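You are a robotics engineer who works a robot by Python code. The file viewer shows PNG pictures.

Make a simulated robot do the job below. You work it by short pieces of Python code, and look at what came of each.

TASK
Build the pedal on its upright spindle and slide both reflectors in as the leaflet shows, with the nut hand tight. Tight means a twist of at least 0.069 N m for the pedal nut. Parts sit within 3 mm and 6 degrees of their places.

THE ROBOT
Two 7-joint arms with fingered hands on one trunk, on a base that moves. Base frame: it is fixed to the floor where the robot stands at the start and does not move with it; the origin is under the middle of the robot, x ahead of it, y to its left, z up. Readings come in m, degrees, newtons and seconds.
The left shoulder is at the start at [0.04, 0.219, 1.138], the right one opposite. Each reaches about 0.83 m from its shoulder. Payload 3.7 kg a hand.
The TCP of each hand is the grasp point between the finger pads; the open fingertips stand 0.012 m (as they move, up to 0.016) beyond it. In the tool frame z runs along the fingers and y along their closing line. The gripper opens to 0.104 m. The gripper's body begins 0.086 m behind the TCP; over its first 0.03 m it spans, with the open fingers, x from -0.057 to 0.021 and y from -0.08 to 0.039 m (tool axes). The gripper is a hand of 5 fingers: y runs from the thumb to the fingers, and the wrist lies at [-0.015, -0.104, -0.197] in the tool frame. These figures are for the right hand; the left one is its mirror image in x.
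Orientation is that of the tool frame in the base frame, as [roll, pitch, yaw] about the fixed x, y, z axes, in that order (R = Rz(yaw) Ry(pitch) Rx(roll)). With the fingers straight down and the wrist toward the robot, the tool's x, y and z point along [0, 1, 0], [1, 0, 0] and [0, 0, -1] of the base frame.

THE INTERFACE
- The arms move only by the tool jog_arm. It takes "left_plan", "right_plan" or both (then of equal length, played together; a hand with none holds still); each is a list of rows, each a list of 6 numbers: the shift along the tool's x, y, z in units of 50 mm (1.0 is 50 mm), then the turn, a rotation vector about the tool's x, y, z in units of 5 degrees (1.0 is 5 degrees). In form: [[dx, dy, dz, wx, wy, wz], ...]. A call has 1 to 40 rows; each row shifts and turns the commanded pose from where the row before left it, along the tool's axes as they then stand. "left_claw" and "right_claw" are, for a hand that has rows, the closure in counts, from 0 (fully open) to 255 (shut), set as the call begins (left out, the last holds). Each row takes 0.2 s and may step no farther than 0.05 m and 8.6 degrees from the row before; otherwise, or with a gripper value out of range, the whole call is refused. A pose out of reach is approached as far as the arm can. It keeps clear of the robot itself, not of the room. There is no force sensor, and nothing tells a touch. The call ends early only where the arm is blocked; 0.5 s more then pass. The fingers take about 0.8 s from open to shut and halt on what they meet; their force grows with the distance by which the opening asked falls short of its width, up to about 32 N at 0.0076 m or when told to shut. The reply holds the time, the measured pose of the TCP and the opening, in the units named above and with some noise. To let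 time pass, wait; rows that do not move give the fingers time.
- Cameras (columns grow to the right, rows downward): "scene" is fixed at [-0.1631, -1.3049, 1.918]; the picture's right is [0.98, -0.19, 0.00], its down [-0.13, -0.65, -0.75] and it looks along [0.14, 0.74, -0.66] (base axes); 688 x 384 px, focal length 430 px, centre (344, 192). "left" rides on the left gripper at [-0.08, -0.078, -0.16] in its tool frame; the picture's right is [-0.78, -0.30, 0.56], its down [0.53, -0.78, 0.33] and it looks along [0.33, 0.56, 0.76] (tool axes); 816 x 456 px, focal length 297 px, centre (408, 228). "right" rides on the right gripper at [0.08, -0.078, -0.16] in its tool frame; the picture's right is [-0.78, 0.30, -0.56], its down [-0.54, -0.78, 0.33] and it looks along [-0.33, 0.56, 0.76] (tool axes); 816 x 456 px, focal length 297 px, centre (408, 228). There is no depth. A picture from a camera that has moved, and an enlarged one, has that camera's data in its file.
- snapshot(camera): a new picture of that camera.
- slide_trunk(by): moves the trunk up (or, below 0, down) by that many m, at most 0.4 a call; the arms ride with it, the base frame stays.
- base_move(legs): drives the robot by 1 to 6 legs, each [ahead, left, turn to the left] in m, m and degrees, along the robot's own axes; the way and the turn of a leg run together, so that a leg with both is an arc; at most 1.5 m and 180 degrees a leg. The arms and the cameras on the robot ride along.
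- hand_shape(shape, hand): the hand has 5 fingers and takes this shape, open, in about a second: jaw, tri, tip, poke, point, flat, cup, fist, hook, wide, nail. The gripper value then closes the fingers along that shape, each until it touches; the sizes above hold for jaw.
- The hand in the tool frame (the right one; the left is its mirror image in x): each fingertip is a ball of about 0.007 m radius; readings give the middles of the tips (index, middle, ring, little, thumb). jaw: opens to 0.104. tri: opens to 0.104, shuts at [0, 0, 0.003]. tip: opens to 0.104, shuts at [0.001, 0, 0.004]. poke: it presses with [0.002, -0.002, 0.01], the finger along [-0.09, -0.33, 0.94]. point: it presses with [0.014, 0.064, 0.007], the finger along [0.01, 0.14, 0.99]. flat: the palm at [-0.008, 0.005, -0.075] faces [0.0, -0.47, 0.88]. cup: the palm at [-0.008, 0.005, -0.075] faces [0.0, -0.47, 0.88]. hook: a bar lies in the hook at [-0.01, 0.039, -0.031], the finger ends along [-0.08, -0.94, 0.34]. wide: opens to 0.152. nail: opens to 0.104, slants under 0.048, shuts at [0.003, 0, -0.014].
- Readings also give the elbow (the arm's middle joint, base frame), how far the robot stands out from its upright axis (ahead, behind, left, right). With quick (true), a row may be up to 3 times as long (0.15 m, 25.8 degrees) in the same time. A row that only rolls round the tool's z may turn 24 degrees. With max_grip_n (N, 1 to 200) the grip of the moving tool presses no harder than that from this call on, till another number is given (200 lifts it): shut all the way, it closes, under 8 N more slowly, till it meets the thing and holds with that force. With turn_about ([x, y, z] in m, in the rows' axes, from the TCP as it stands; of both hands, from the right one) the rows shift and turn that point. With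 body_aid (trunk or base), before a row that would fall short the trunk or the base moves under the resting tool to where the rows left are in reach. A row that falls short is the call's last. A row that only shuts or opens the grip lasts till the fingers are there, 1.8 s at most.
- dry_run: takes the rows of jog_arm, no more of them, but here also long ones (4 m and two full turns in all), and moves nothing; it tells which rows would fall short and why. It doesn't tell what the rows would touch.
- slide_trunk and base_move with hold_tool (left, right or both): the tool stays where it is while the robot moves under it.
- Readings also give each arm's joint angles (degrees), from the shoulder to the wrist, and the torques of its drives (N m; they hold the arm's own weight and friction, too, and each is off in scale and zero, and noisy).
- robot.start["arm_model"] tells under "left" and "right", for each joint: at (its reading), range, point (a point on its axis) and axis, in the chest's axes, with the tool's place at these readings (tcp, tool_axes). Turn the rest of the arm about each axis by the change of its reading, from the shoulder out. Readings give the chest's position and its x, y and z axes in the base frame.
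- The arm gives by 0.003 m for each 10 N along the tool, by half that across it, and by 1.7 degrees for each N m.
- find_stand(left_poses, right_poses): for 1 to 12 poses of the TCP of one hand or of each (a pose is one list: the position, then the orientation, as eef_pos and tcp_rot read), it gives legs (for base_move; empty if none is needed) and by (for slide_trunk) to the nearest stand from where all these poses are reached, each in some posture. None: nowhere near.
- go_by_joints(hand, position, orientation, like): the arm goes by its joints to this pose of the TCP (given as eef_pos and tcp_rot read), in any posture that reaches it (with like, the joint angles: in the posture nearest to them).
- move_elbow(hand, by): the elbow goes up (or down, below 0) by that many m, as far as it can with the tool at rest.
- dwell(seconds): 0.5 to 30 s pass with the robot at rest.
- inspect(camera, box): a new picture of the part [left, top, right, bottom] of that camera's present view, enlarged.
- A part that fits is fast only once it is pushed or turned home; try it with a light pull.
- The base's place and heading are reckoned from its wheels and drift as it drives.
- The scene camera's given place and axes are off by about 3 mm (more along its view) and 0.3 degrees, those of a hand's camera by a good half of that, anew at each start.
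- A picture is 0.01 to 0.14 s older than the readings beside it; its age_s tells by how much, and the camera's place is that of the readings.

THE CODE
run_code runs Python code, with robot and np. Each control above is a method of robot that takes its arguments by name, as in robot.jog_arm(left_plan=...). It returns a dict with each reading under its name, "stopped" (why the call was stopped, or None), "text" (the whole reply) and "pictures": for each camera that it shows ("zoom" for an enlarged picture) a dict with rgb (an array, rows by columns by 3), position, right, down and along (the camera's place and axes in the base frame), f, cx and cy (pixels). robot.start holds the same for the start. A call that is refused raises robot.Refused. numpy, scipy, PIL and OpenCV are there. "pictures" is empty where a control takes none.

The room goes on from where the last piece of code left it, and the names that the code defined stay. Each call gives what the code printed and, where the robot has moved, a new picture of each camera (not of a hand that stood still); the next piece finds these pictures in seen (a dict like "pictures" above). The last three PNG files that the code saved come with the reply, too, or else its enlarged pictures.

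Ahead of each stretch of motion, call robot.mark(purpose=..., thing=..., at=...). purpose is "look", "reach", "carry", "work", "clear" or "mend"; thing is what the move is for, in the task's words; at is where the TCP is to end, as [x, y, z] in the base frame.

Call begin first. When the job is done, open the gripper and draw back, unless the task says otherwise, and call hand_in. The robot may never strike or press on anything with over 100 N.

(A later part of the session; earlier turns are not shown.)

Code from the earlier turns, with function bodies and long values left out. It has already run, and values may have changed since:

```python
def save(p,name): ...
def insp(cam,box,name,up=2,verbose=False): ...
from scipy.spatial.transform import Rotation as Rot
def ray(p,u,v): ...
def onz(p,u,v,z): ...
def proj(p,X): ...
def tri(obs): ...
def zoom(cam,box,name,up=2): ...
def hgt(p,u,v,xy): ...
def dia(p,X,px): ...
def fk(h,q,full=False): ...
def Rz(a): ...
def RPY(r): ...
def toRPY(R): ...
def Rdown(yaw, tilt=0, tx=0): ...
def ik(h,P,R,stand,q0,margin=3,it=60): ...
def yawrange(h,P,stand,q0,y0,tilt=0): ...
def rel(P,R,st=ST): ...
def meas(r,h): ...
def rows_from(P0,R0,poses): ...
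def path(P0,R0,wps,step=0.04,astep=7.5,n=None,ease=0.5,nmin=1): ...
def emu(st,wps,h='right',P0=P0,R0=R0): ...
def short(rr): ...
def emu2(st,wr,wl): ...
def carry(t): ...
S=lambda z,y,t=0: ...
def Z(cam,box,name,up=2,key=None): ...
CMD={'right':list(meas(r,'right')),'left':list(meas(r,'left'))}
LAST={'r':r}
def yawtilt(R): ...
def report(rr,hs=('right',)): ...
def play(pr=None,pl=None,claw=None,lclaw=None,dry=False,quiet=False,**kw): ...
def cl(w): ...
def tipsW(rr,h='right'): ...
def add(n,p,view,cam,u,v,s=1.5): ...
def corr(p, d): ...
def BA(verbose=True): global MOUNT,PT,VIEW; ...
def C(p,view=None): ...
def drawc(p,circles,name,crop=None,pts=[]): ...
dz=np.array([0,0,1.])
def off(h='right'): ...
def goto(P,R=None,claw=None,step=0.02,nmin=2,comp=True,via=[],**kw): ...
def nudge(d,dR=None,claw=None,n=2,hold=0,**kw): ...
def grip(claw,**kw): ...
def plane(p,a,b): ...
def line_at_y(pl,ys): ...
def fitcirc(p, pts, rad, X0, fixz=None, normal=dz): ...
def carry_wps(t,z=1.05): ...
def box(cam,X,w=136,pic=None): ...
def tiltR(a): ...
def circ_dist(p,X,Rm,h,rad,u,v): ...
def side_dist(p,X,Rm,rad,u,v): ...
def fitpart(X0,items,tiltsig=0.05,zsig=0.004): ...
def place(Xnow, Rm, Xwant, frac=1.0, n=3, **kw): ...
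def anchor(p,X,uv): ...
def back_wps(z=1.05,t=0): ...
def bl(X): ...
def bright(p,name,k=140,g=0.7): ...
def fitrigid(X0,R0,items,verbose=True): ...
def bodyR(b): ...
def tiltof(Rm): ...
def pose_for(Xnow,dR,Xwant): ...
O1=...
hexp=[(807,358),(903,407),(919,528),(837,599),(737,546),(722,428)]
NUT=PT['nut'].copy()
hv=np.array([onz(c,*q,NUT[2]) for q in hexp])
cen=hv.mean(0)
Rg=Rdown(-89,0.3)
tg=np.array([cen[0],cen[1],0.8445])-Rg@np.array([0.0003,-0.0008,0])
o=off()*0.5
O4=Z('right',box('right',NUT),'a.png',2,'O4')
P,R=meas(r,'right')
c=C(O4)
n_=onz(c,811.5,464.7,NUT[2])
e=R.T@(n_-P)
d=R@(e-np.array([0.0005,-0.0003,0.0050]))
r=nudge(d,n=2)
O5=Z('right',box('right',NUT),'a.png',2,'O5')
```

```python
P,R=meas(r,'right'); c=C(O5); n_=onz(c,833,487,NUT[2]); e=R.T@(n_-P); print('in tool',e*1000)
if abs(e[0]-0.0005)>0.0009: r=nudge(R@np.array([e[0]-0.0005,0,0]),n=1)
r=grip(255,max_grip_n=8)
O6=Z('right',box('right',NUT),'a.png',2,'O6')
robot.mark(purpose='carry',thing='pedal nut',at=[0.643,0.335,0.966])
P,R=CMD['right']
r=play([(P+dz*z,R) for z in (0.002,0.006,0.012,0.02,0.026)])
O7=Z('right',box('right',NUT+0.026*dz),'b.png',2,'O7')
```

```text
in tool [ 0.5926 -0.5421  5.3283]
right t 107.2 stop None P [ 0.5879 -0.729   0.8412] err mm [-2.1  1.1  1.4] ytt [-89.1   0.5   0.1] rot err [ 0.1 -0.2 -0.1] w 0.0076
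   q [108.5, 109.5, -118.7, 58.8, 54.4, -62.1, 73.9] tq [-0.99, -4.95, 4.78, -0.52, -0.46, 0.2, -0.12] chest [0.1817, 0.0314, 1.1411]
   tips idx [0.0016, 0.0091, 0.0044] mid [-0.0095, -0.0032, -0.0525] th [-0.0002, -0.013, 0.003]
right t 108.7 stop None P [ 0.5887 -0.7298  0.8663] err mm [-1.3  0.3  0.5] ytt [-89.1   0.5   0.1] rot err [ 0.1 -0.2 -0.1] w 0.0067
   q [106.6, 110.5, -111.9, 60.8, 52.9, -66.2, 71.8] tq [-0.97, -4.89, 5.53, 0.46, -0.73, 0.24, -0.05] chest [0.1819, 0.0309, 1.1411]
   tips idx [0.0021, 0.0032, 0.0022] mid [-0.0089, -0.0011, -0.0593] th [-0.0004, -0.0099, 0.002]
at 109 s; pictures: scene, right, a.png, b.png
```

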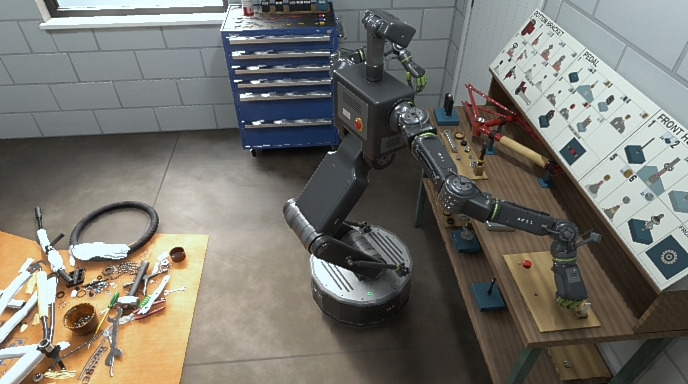

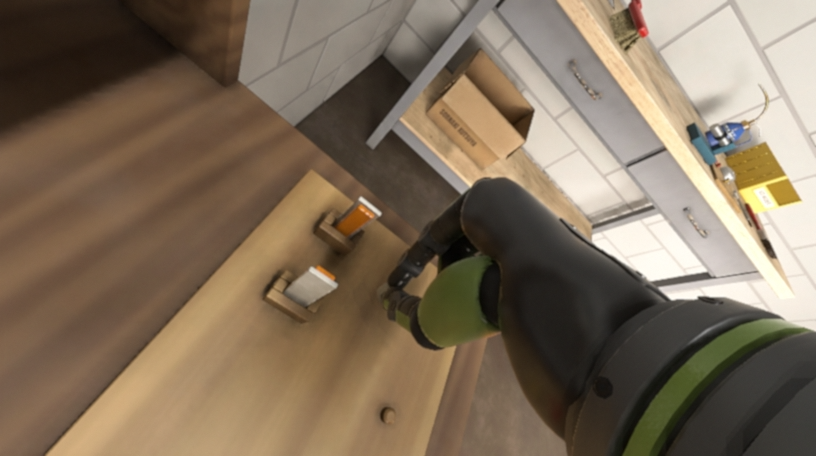

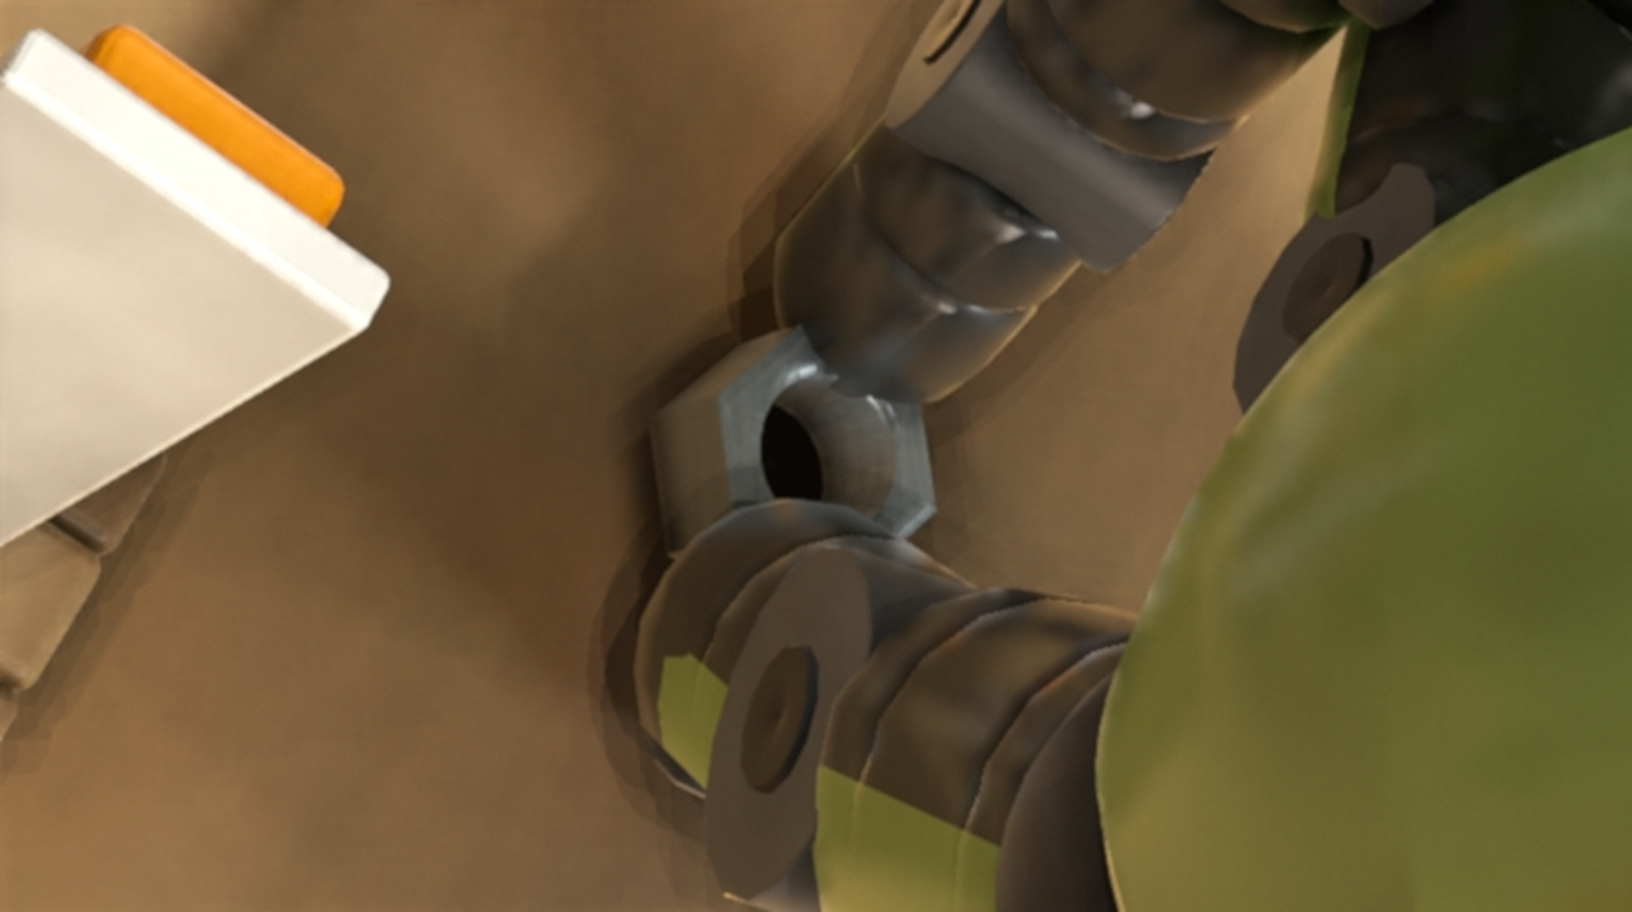

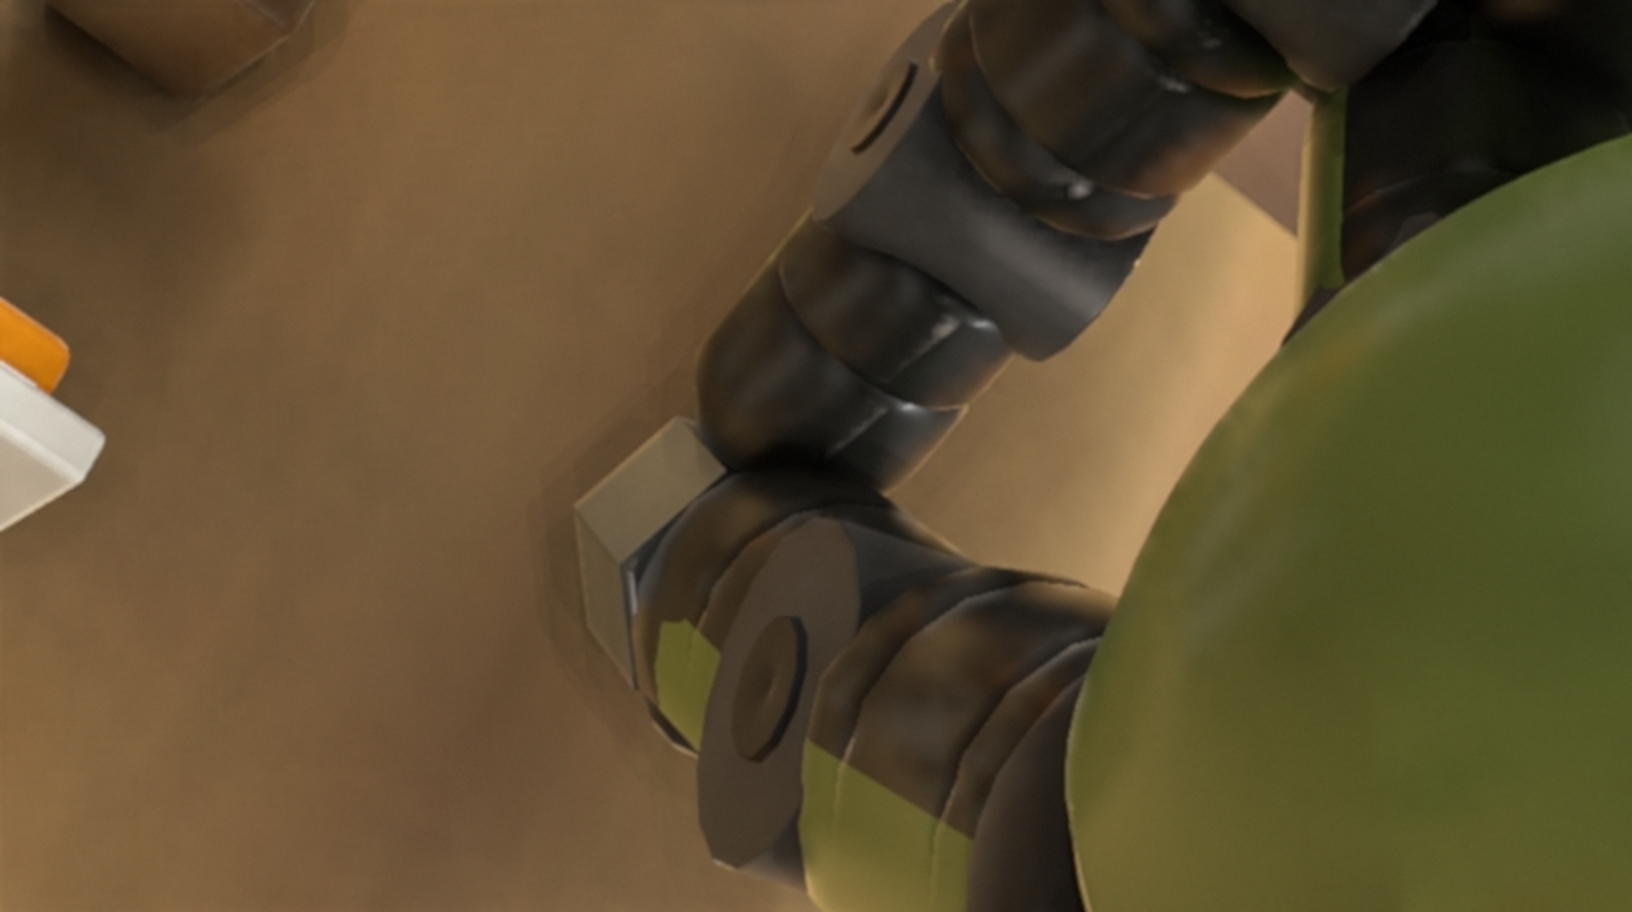

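```python
O8=Z('right',box('right',NUT),'a.png',2,'O8')
O9=Z('scene',[535,280,599,320],'b.png',2,'O9')
```

```text
at 109 s; pictures: a.png, b.png
```

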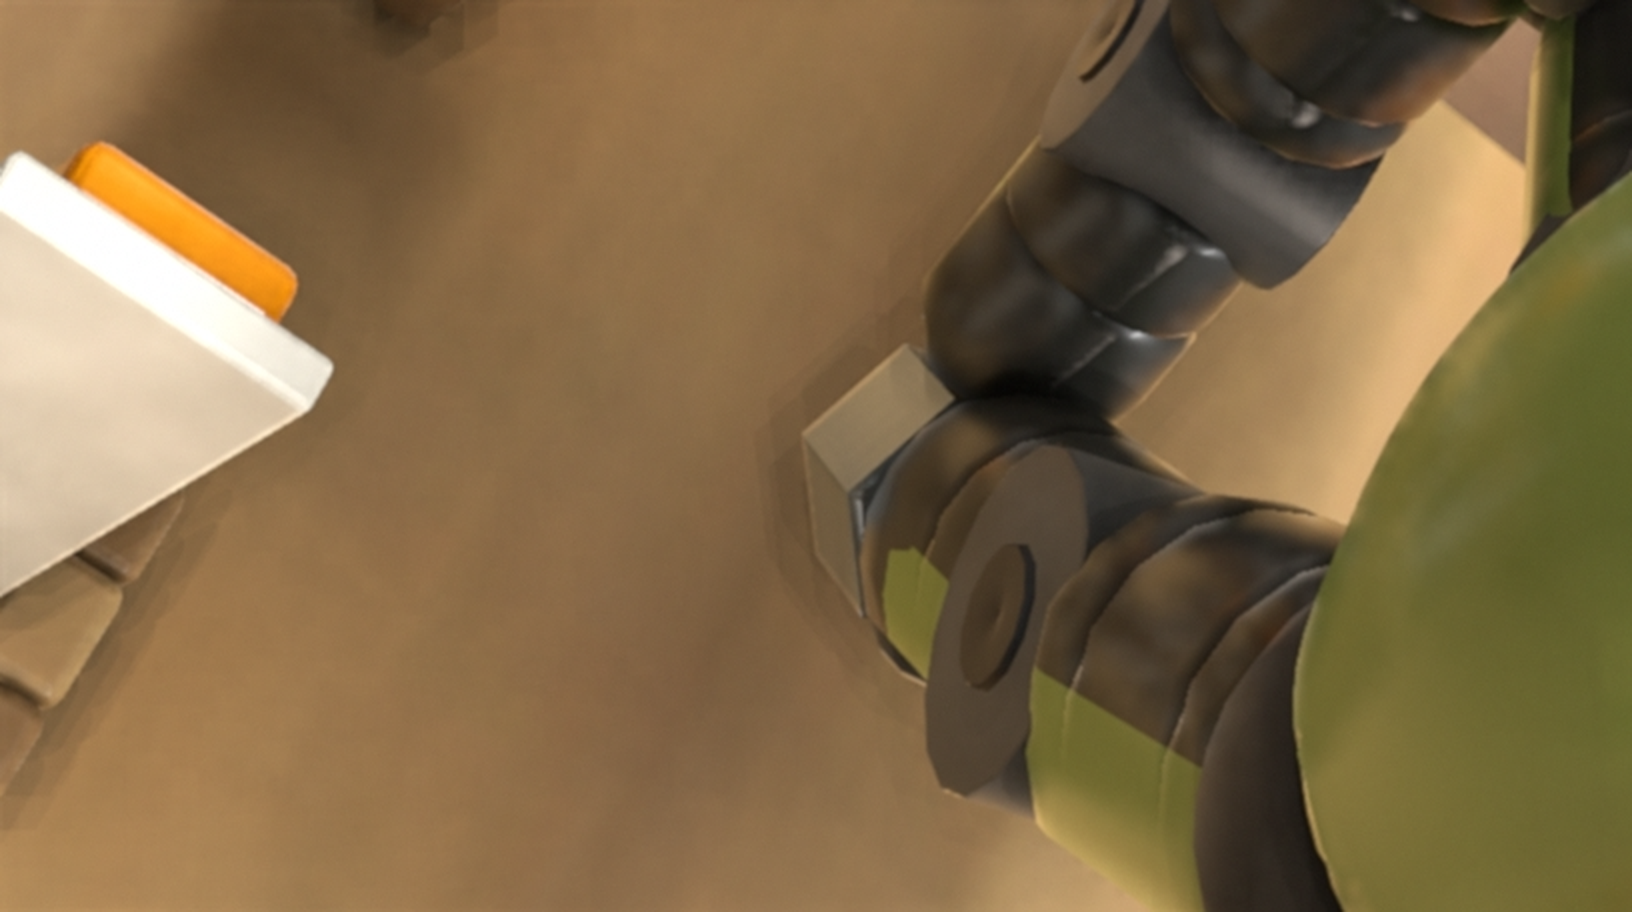

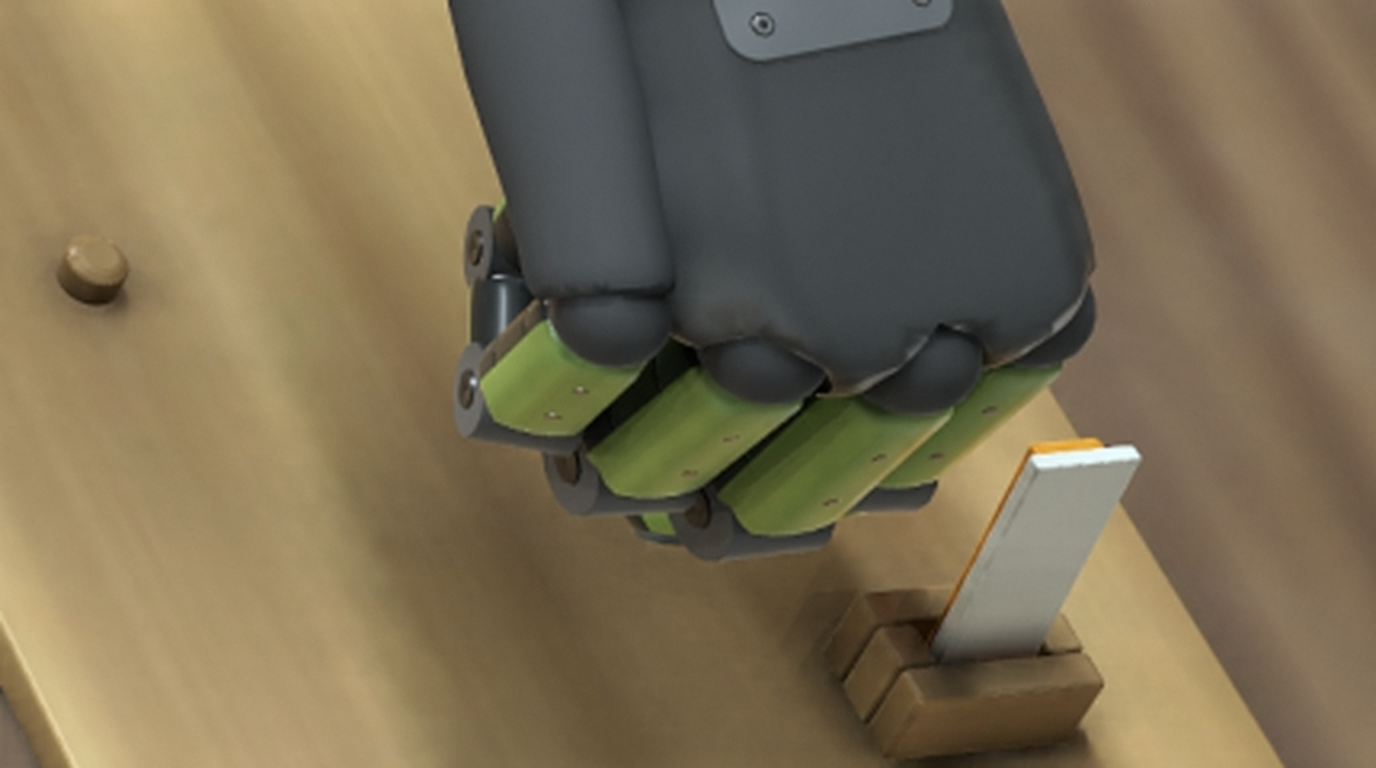

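```python
def hexpt(k,z,rad=7.5): a=np.radians(60*k); return (rad*np.cos(a),rad*np.sin(a),z)
P,R=meas(r,'right'); c=C(O8)
best=[]
for k in (1,-1):
  for t in ([0.5,0,0],[-0.5,0,0],[0,0.5,0],[0,-0.5,0]):
    pts=[(hexpt(0,-4),(805,435)),(hexpt(0,4),(851,493)),(hexpt(-k,-4),(908,345)),(hexpt(-k,4),(955,400)),(hexpt(k,-4),(815,552)),(hexpt(k,4),(862,615))]
    X,Rm=fitrigid(P-0.012*dz,Rot.from_rotvec(t).as_matrix(),[(c,'m',pts)],verbose=False)
    e=np.abs(np.array([proj(c,X+Rm@np.array(m)/1000)-uv for m,uv in pts])).max()
    print(k,t,'centre tool',R.T@(X-P)*1000,'axis tool',R.T@Rm[:,2],'err',round(e,1))
```

```text
1 [0.5, 0, 0] centre tool [ 0.5118 -5.7296 12.4483] axis tool [-0.1321 -0.5398 -0.8314] err 1.8
1 [-0.5, 0, 0] centre tool [ 0.5156 -5.7323 12.4393] axis tool [-0.1322 -0.5401 -0.8312] err 1.8
1 [0, 0.5, 0] centre tool [ 0.5164 -5.7346 12.4353] axis tool [-0.1317 -0.5399 -0.8314] err 1.8
1 [0, -0.5, 0] centre tool [ 0.5084 -5.7248 12.4593] axis tool [-0.1326 -0.5398 -0.8313] err 1.8
-1 [0.5, 0, 0] centre tool [ 1.7756 -6.9368  9.4117] axis tool [-0.7736  0.0444  0.6321] err 5.7
-1 [-0.5, 0, 0] centre tool [ 1.7602 -6.9112  9.4526] axis tool [-0.774   0.0416  0.6318] err 5.9
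-1 [0, 0.5, 0] centre tool [ 1.7748 -6.9339  9.4151] axis tool [-0.7738  0.0444  0.6319] err 5.7
-1 [0, -0.5, 0] centre tool [ 1.7747 -6.9356  9.4137] axis tool [-0.7736  0.0442  0.6321] err 5.7
at 109 s; pictures: none, as the robot has not moved
```

```python
P,R=CMD['right']
robot.mark(purpose='mend',thing='pedal nut',at=(P-0.019*dz).tolist())
r=play([(P-dz*z,R) for z in (0.003,0.008,0.013,0.017,0.019)])
O10=Z('right',box('right',NUT),'a.png',2,'O10')
r=grip(cl(0.03))
O11=Z('right',box('right',NUT),'b.png',2,'O11')
```

```text
right t 110.0 stop None P [ 0.59   -0.73    0.8482] err mm [0.  0.1 1.4] ytt [-89.1   0.5   0.1] rot err [ 0.1 -0.2 -0.1] w 0.0067
   q [107.2, 109.6, -116.8, 59.4, 54.4, -63.0, 73.6] tq [-0.12, -5.58, 5.03, 0.15, -0.65, 0.36, 0.01] chest [0.182, 0.0309, 1.1411]
   tips idx [0.0021, 0.0032, 0.0022] mid [-0.0089, -0.0011, -0.0593] th [-0.0004, -0.0099, 0.002]
right t 111.7 stop None P [ 0.59   -0.7299  0.8483] err mm [0.  0.2 1.5] ytt [-89.1   0.5   0.1] rot err [ 0.1 -0.2 -0.1] w 0.0311
   q [107.2, 109.6, -116.7, 59.4, 54.4, -63.0, 73.6] tq [-0.4, -5.55, 5.21, -0.17, -0.66, 0.26, -0.03] chest [0.1819, 0.0309, 1.1411]
   tips idx [0.0002, 0.0226, 0.0037] mid [-0.0095, -0.0048, -0.0477] th [0.0004, -0.0215, 0.0025]
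at 112 s; pictures: scene, right, a.png, b.png
```

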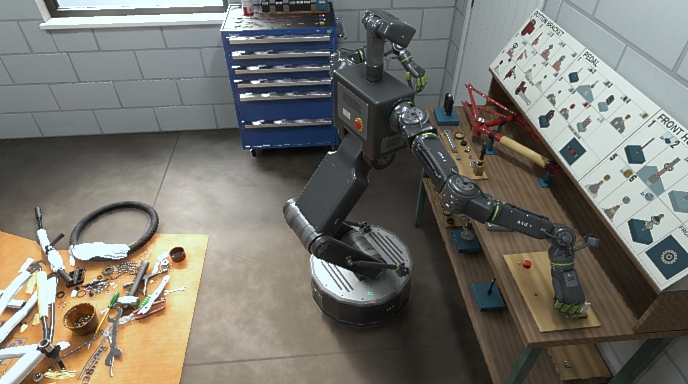

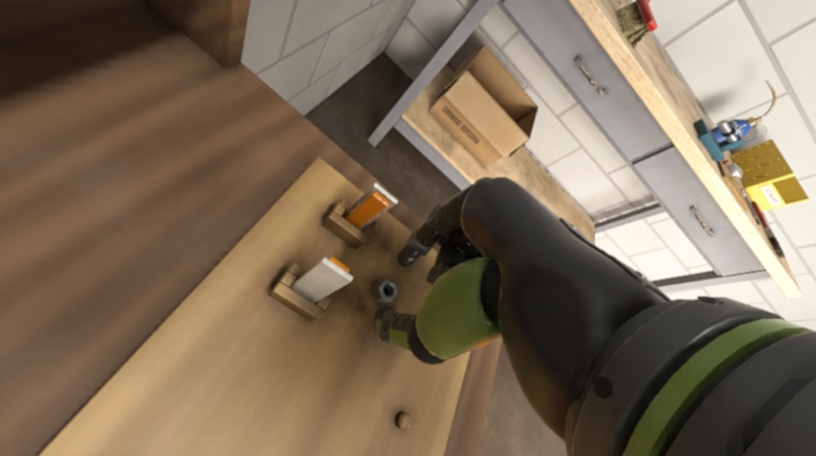

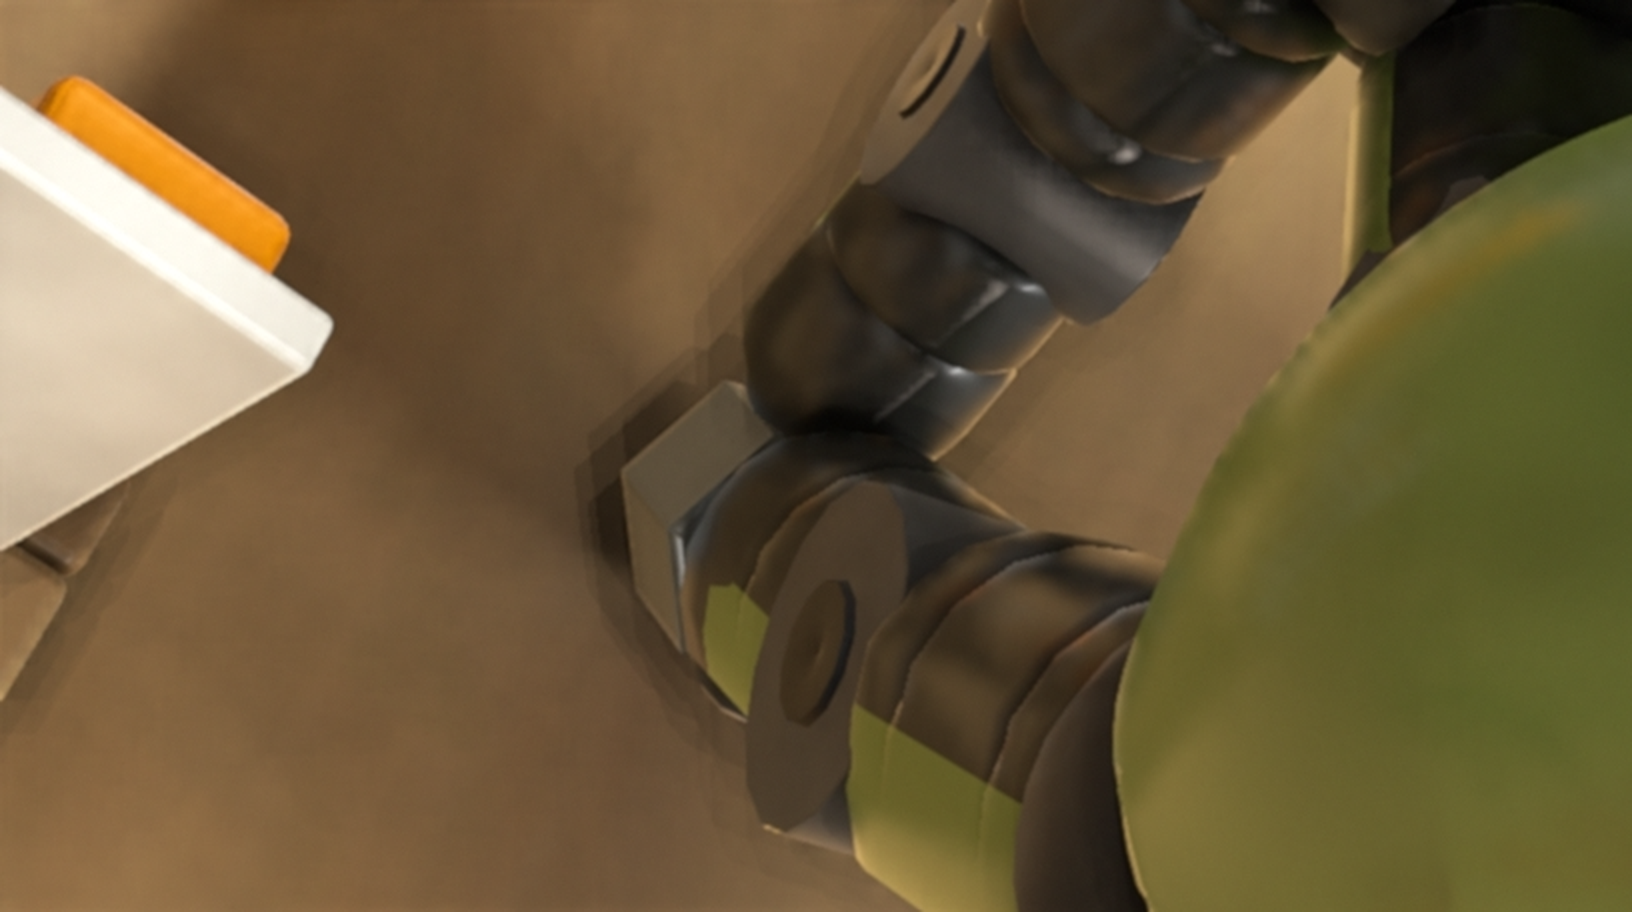

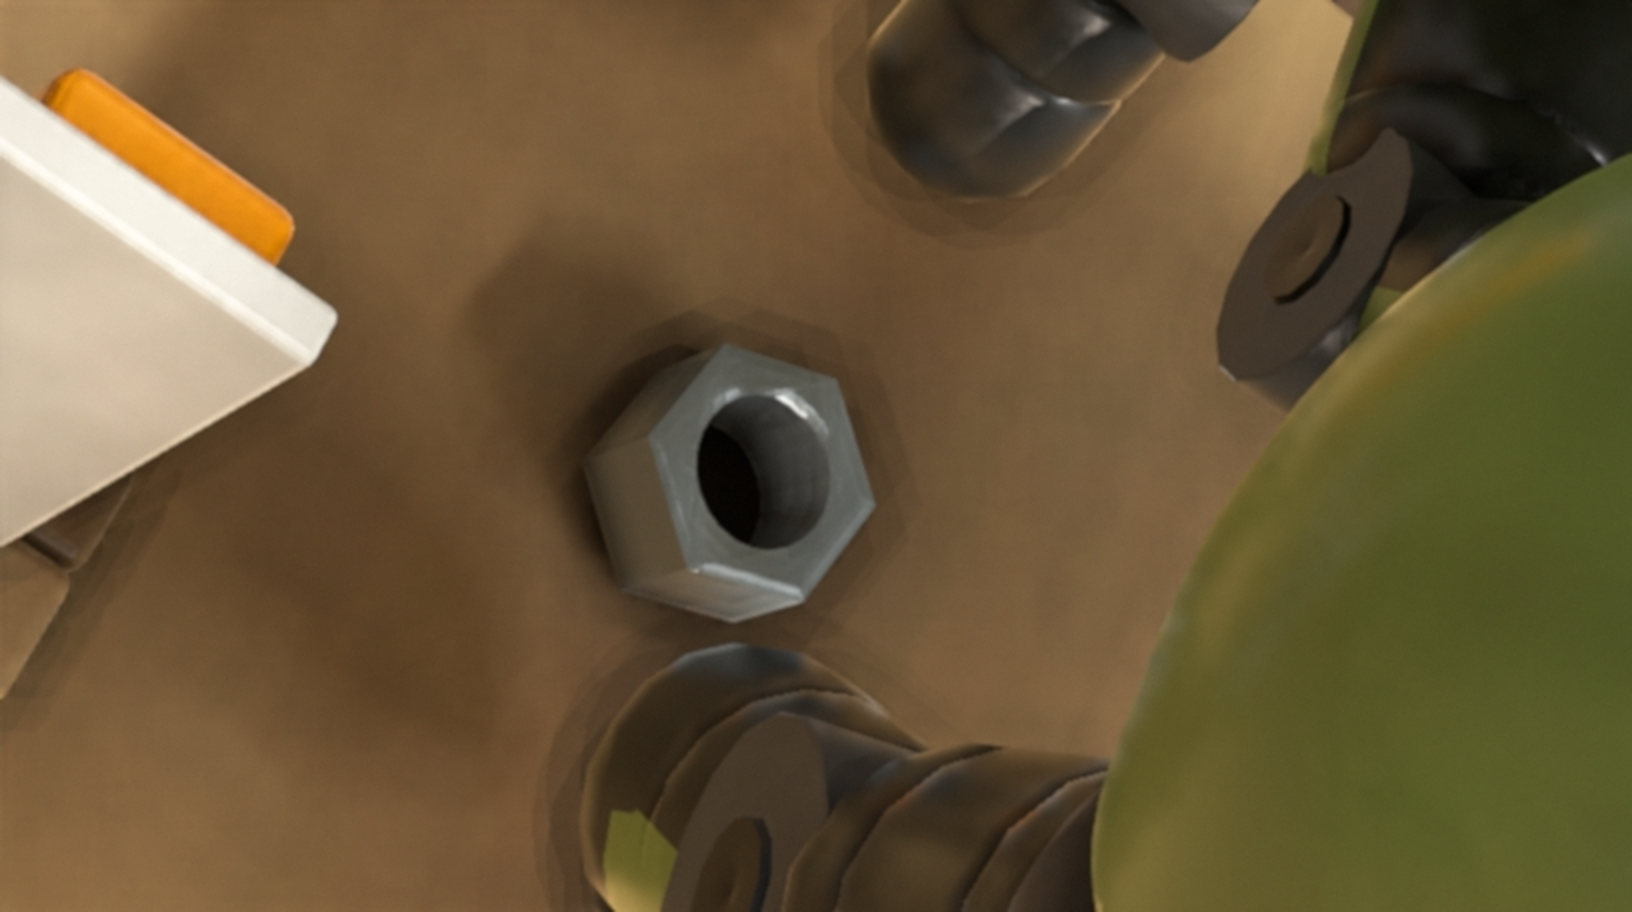

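```python
c=C(O11); hexp=[(725,345),(835,379),(874,503),(803,601),(691,570),(651,437)]
hv=np.array([onz(c,*q,NUT[2]) for q in hexp]); cen=hv.mean(0); an=np.degrees(np.arctan2(*(hv-cen)[:,[1,0]].T)); print(cen,np.linalg.norm(hv-cen,axis=1),an)
flat=np.mean((an+180)%60); print(flat)
robot.mark(purpose='mend',thing='pedal nut',at=[float(cen[0]),float(cen[1]),0.832])
r=robot.hand_shape(shape='nail',hand='right'); LAST['r']=r; report(r)
yaw=-120+flat+30; print(yaw)
Rg=Rdown(yaw,0)
r=goto(np.array([cen[0],cen[1],0.8465])-Rg@np.array([0.002,0,0]),Rg,claw=cl(0.024),nmin=4)
print(r['right_fingertips'])
O12=Z('right',box('right',cen),'a.png',2,'O12')
```

```text
[ 0.5922 -0.7271  0.8357] [0.0074 0.0074 0.0073 0.0074 0.0074 0.0073] [ -46.4726 -106.1063 -165.9519  132.9027   74.56     13.0661]
13.666322751870446
right t 112.6 stop None P [ 0.59   -0.7299  0.8483] err mm [0.  0.2 1.5] ytt [-89.1   0.5   0.1] rot err [ 0.1 -0.2 -0.1] w 0.0961
   q [107.2, 109.6, -116.7, 59.4, 54.4, -63.0, 73.6] tq [-0.46, -5.57, 5.22, -0.16, -0.66, 0.27, -0.03] chest [0.1819, 0.0309, 1.1411]
   tips idx [0.0001, 0.0572, 0.0019] mid [-0.0092, -0.0034, -0.0469] th [-0.0002, -0.0596, 0.0015]
-76.33367724812956
right t 114.2 stop None P [ 0.5891 -0.726   0.8453] err mm [-1.2  1.8  0.3] ytt [-76.4  -0.4   0. ] rot err [-0.09  0.39 -0.07] w 0.0316
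   q [105.9, 113.1, -114.7, 62.5, 56.2, -56.5, 61.1] tq [-0.87, -4.58, 5.62, -0.06, -0.59, 0.39, 0.0] chest [0.1818, 0.0309, 1.1411]
   tips idx [0.002, 0.0198, -0.014] mid [-0.0092, -0.0034, -0.0469] th [0.0018, -0.0231, -0.0154]
[[0.002, 0.0198, -0.014], [-0.0092, -0.0034, -0.0469], [-0.0252, -0.0069, -0.0554], [-0.0359, -0.008, -0.0614], [0.0018, -0.0231, -0.0154]]
at 114 s; pictures: scene, right, a.png
```

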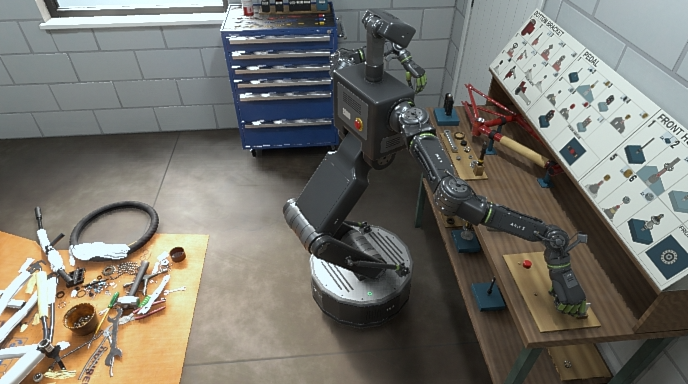

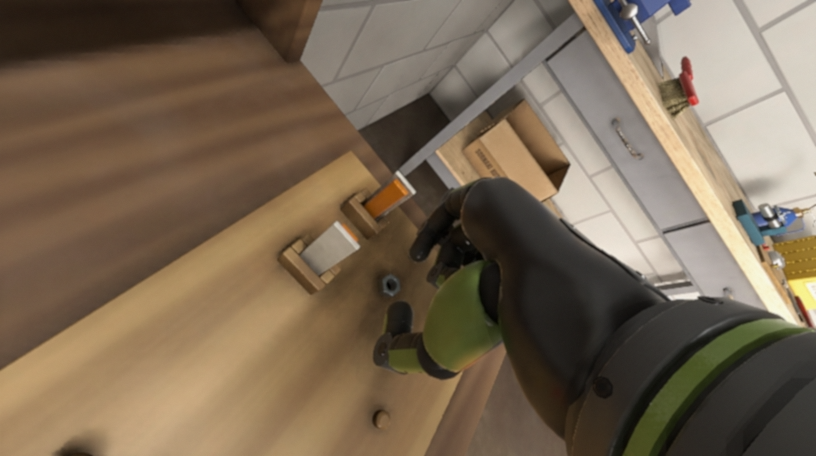

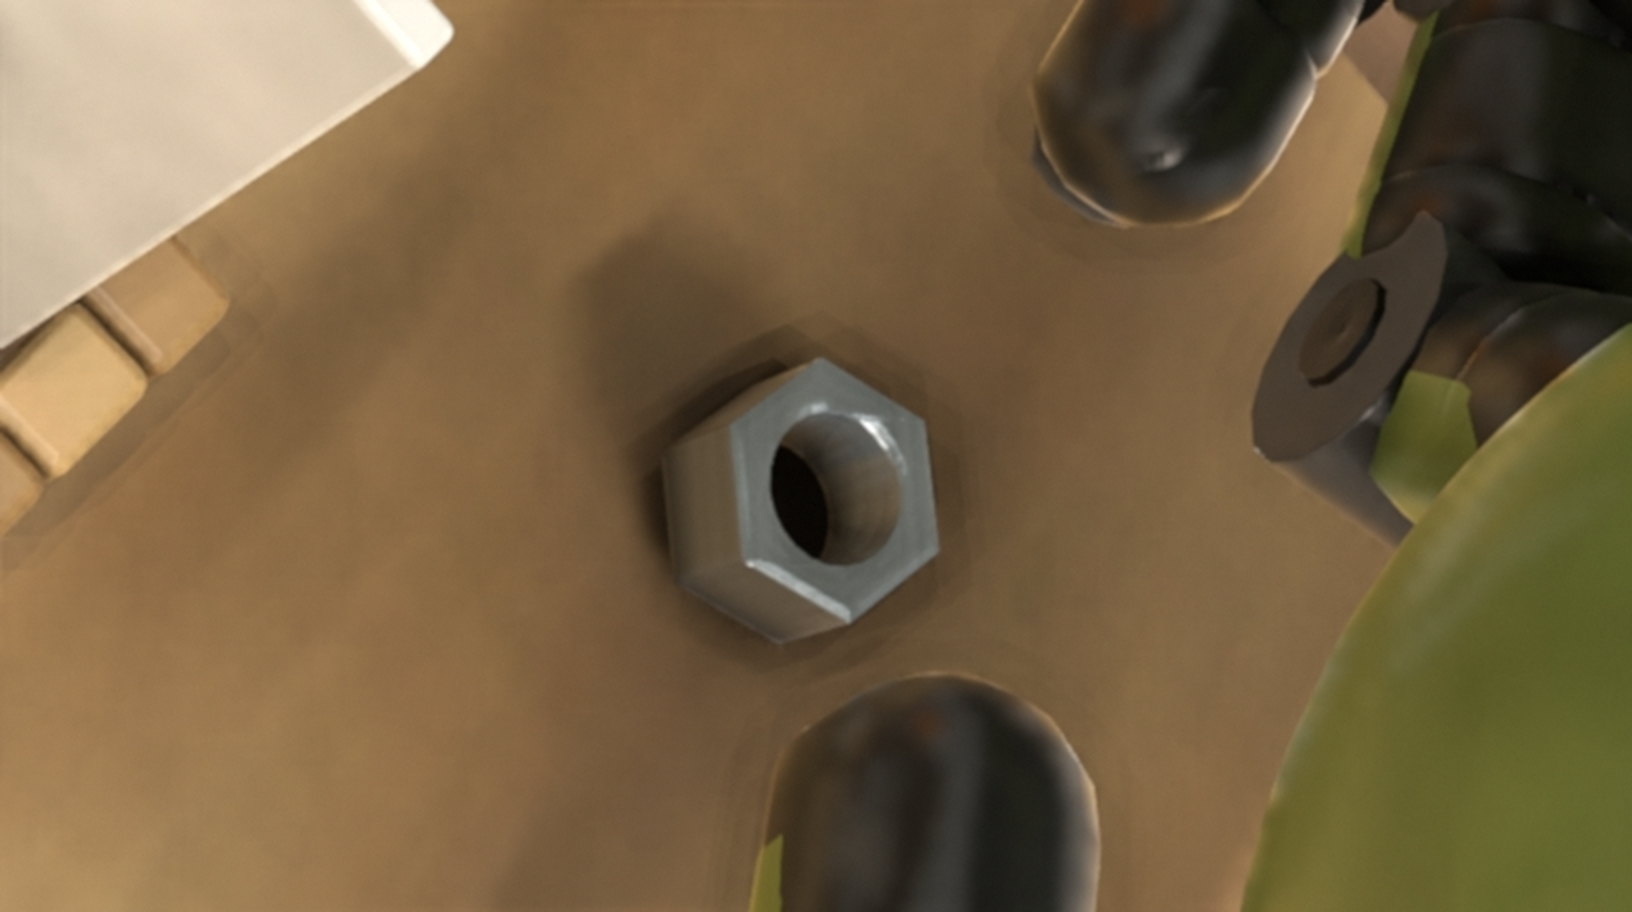

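```python
P,R=meas(r,'right'); c=C(O12); hexp=[(820,358),(923,418),(939,550),(850,622),(746,562),(732,428)]
n_=onz(c,*np.mean(hexp,0),NUT[2]); e=R.T@(n_-P); print(n_,'in tool',e*1000)
d=R@np.array([e[0]-0.0022,e[1]+0.0003,0]); d[2]=0.8235-P[2]; print(d*1000)
r=nudge(d,n=4)
O13=Z('right',box('right',n_,170),'a.png',2,'O13')
O14=Z('scene',[535,280,599,320],'b.png',2,'O14')
```

```text
[ 0.5908 -0.7284  0.8357] in tool [1.1295 2.7446 9.6153]
[ -0.3246  -3.211  -21.8   ]
right t 115.6 stop None P [ 0.5893 -0.7307  0.824 ] err mm [-0.7  0.3  0.8] ytt [-76.5  -0.4   0. ] rot err [-0.09  0.39 -0.17] w 0.023
   q [107.6, 111.6, -120.8, 59.2, 58.0, -52.4, 62.2] tq [-0.53, -6.02, 5.05, -0.65, -0.48, 0.46, 0.0] chest [0.1818, 0.0309, 1.1411]
   tips idx [0.0023, 0.0194, -0.0135] mid [-0.0092, -0.0034, -0.0469] th [0.0034, -0.0191, -0.015]
at 116 s; pictures: scene, right, a.png, b.png
```

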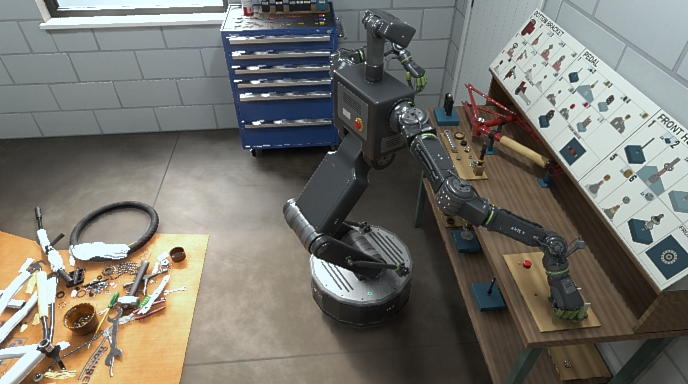

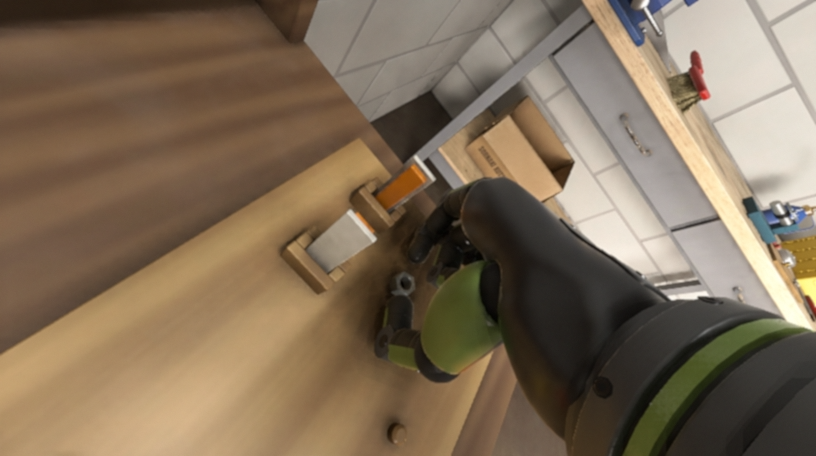

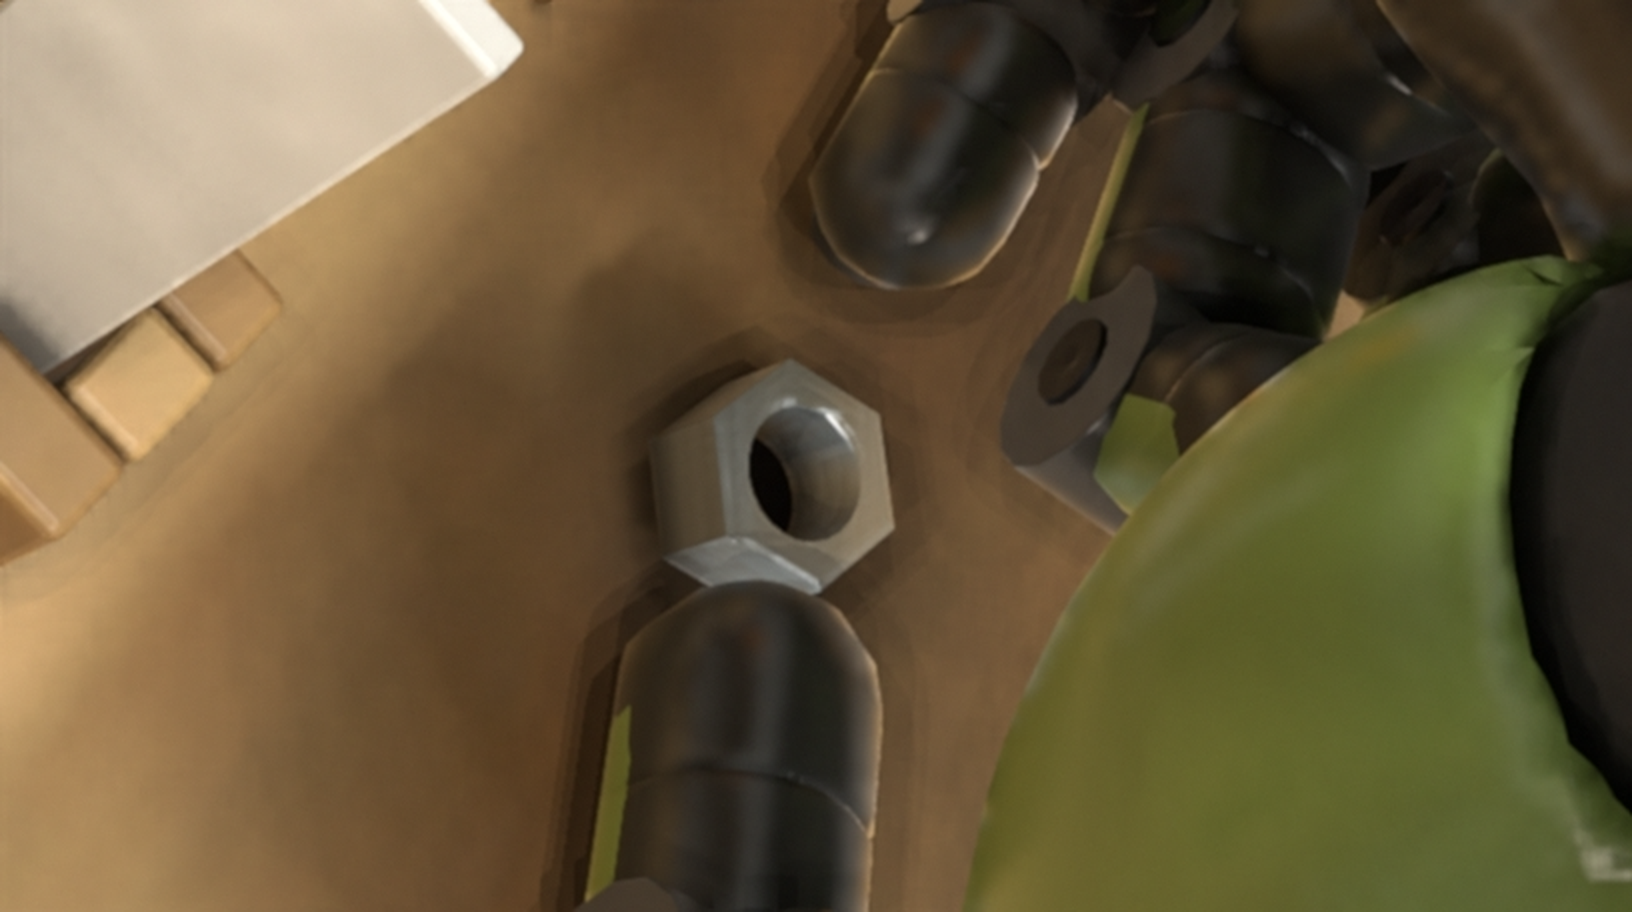

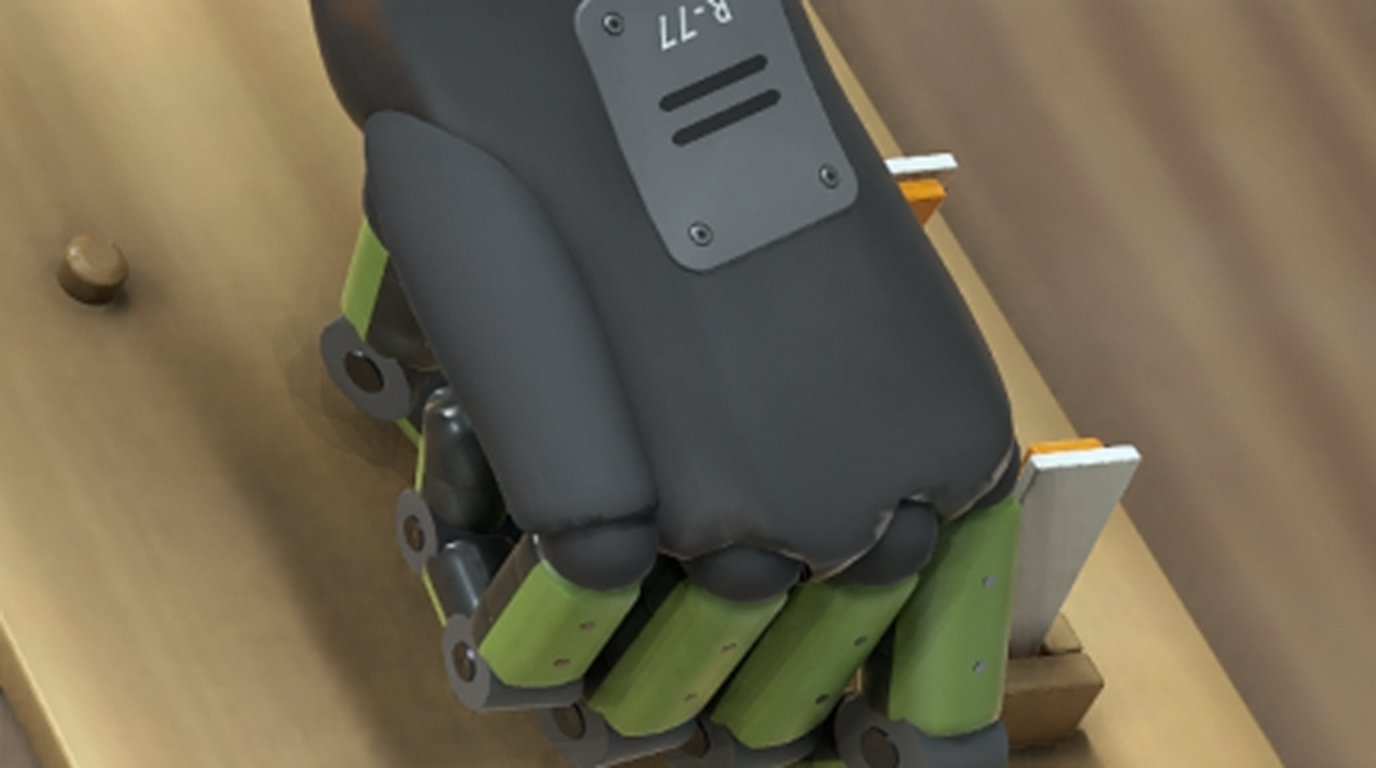

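```python
P,R=meas(r,'right'); c=C(O13); hexp=[(791,360),(879,414),(894,528),(815,595),(725,538),(714,419)]
n_=onz(c,*np.mean(hexp,0),NUT[2]); e=R.T@(n_-P); print(n_,'in tool',e*1000)
d=R@np.array([e[0]-0.0025,e[1]+0.0003,0])*0.8; d[2]=-0.0045; print(d*1000)
r=nudge(d,n=2)
r=grip(255,max_grip_n=5)
O15=Z('right',box('right',n_),'a.png',2,'O15')
```

```text
[ 0.5914 -0.7282  0.8357] in tool [  2.5434  -1.9249 -11.6951]
[-0.2697  1.2721 -4.5   ]
right t 116.3 stop None P [ 0.587  -0.7282  0.8217] err mm [-2.7  1.5  3. ] ytt [-76.5  -0.3  -0.2] rot err [-0.26  0.24 -0.17] w 0.0238
   q [108.1, 112.2, -120.4, 60.1, 57.0, -52.9, 62.5] tq [-0.91, -5.22, 3.99, -0.06, -0.21, 0.08, -0.09] chest [0.1818, 0.0319, 1.1375]
   tips idx [0.0028, 0.0187, -0.0139] mid [-0.0092, -0.0034, -0.0469] th [0.0034, -0.0191, -0.015]
right t 117.0 stop None P [ 0.5869 -0.7283  0.8216] err mm [-2.8  1.4  2.9] ytt [-76.5  -0.4  -0.2] rot err [-0.29  0.34 -0.17] w 0.015
   q [108.1, 112.2, -120.4, 60.1, 57.0, -52.9, 62.4] tq [-1.1, -4.94, 4.12, 0.36, -0.22, 0.15, -0.05] chest [0.1818, 0.0319, 1.1375]
   tips idx [0.0043, 0.0136, -0.0141] mid [-0.0092, -0.0034, -0.0469] th [0.0024, -0.0137, -0.0153]
at 117 s; pictures: scene, right, a.png
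```

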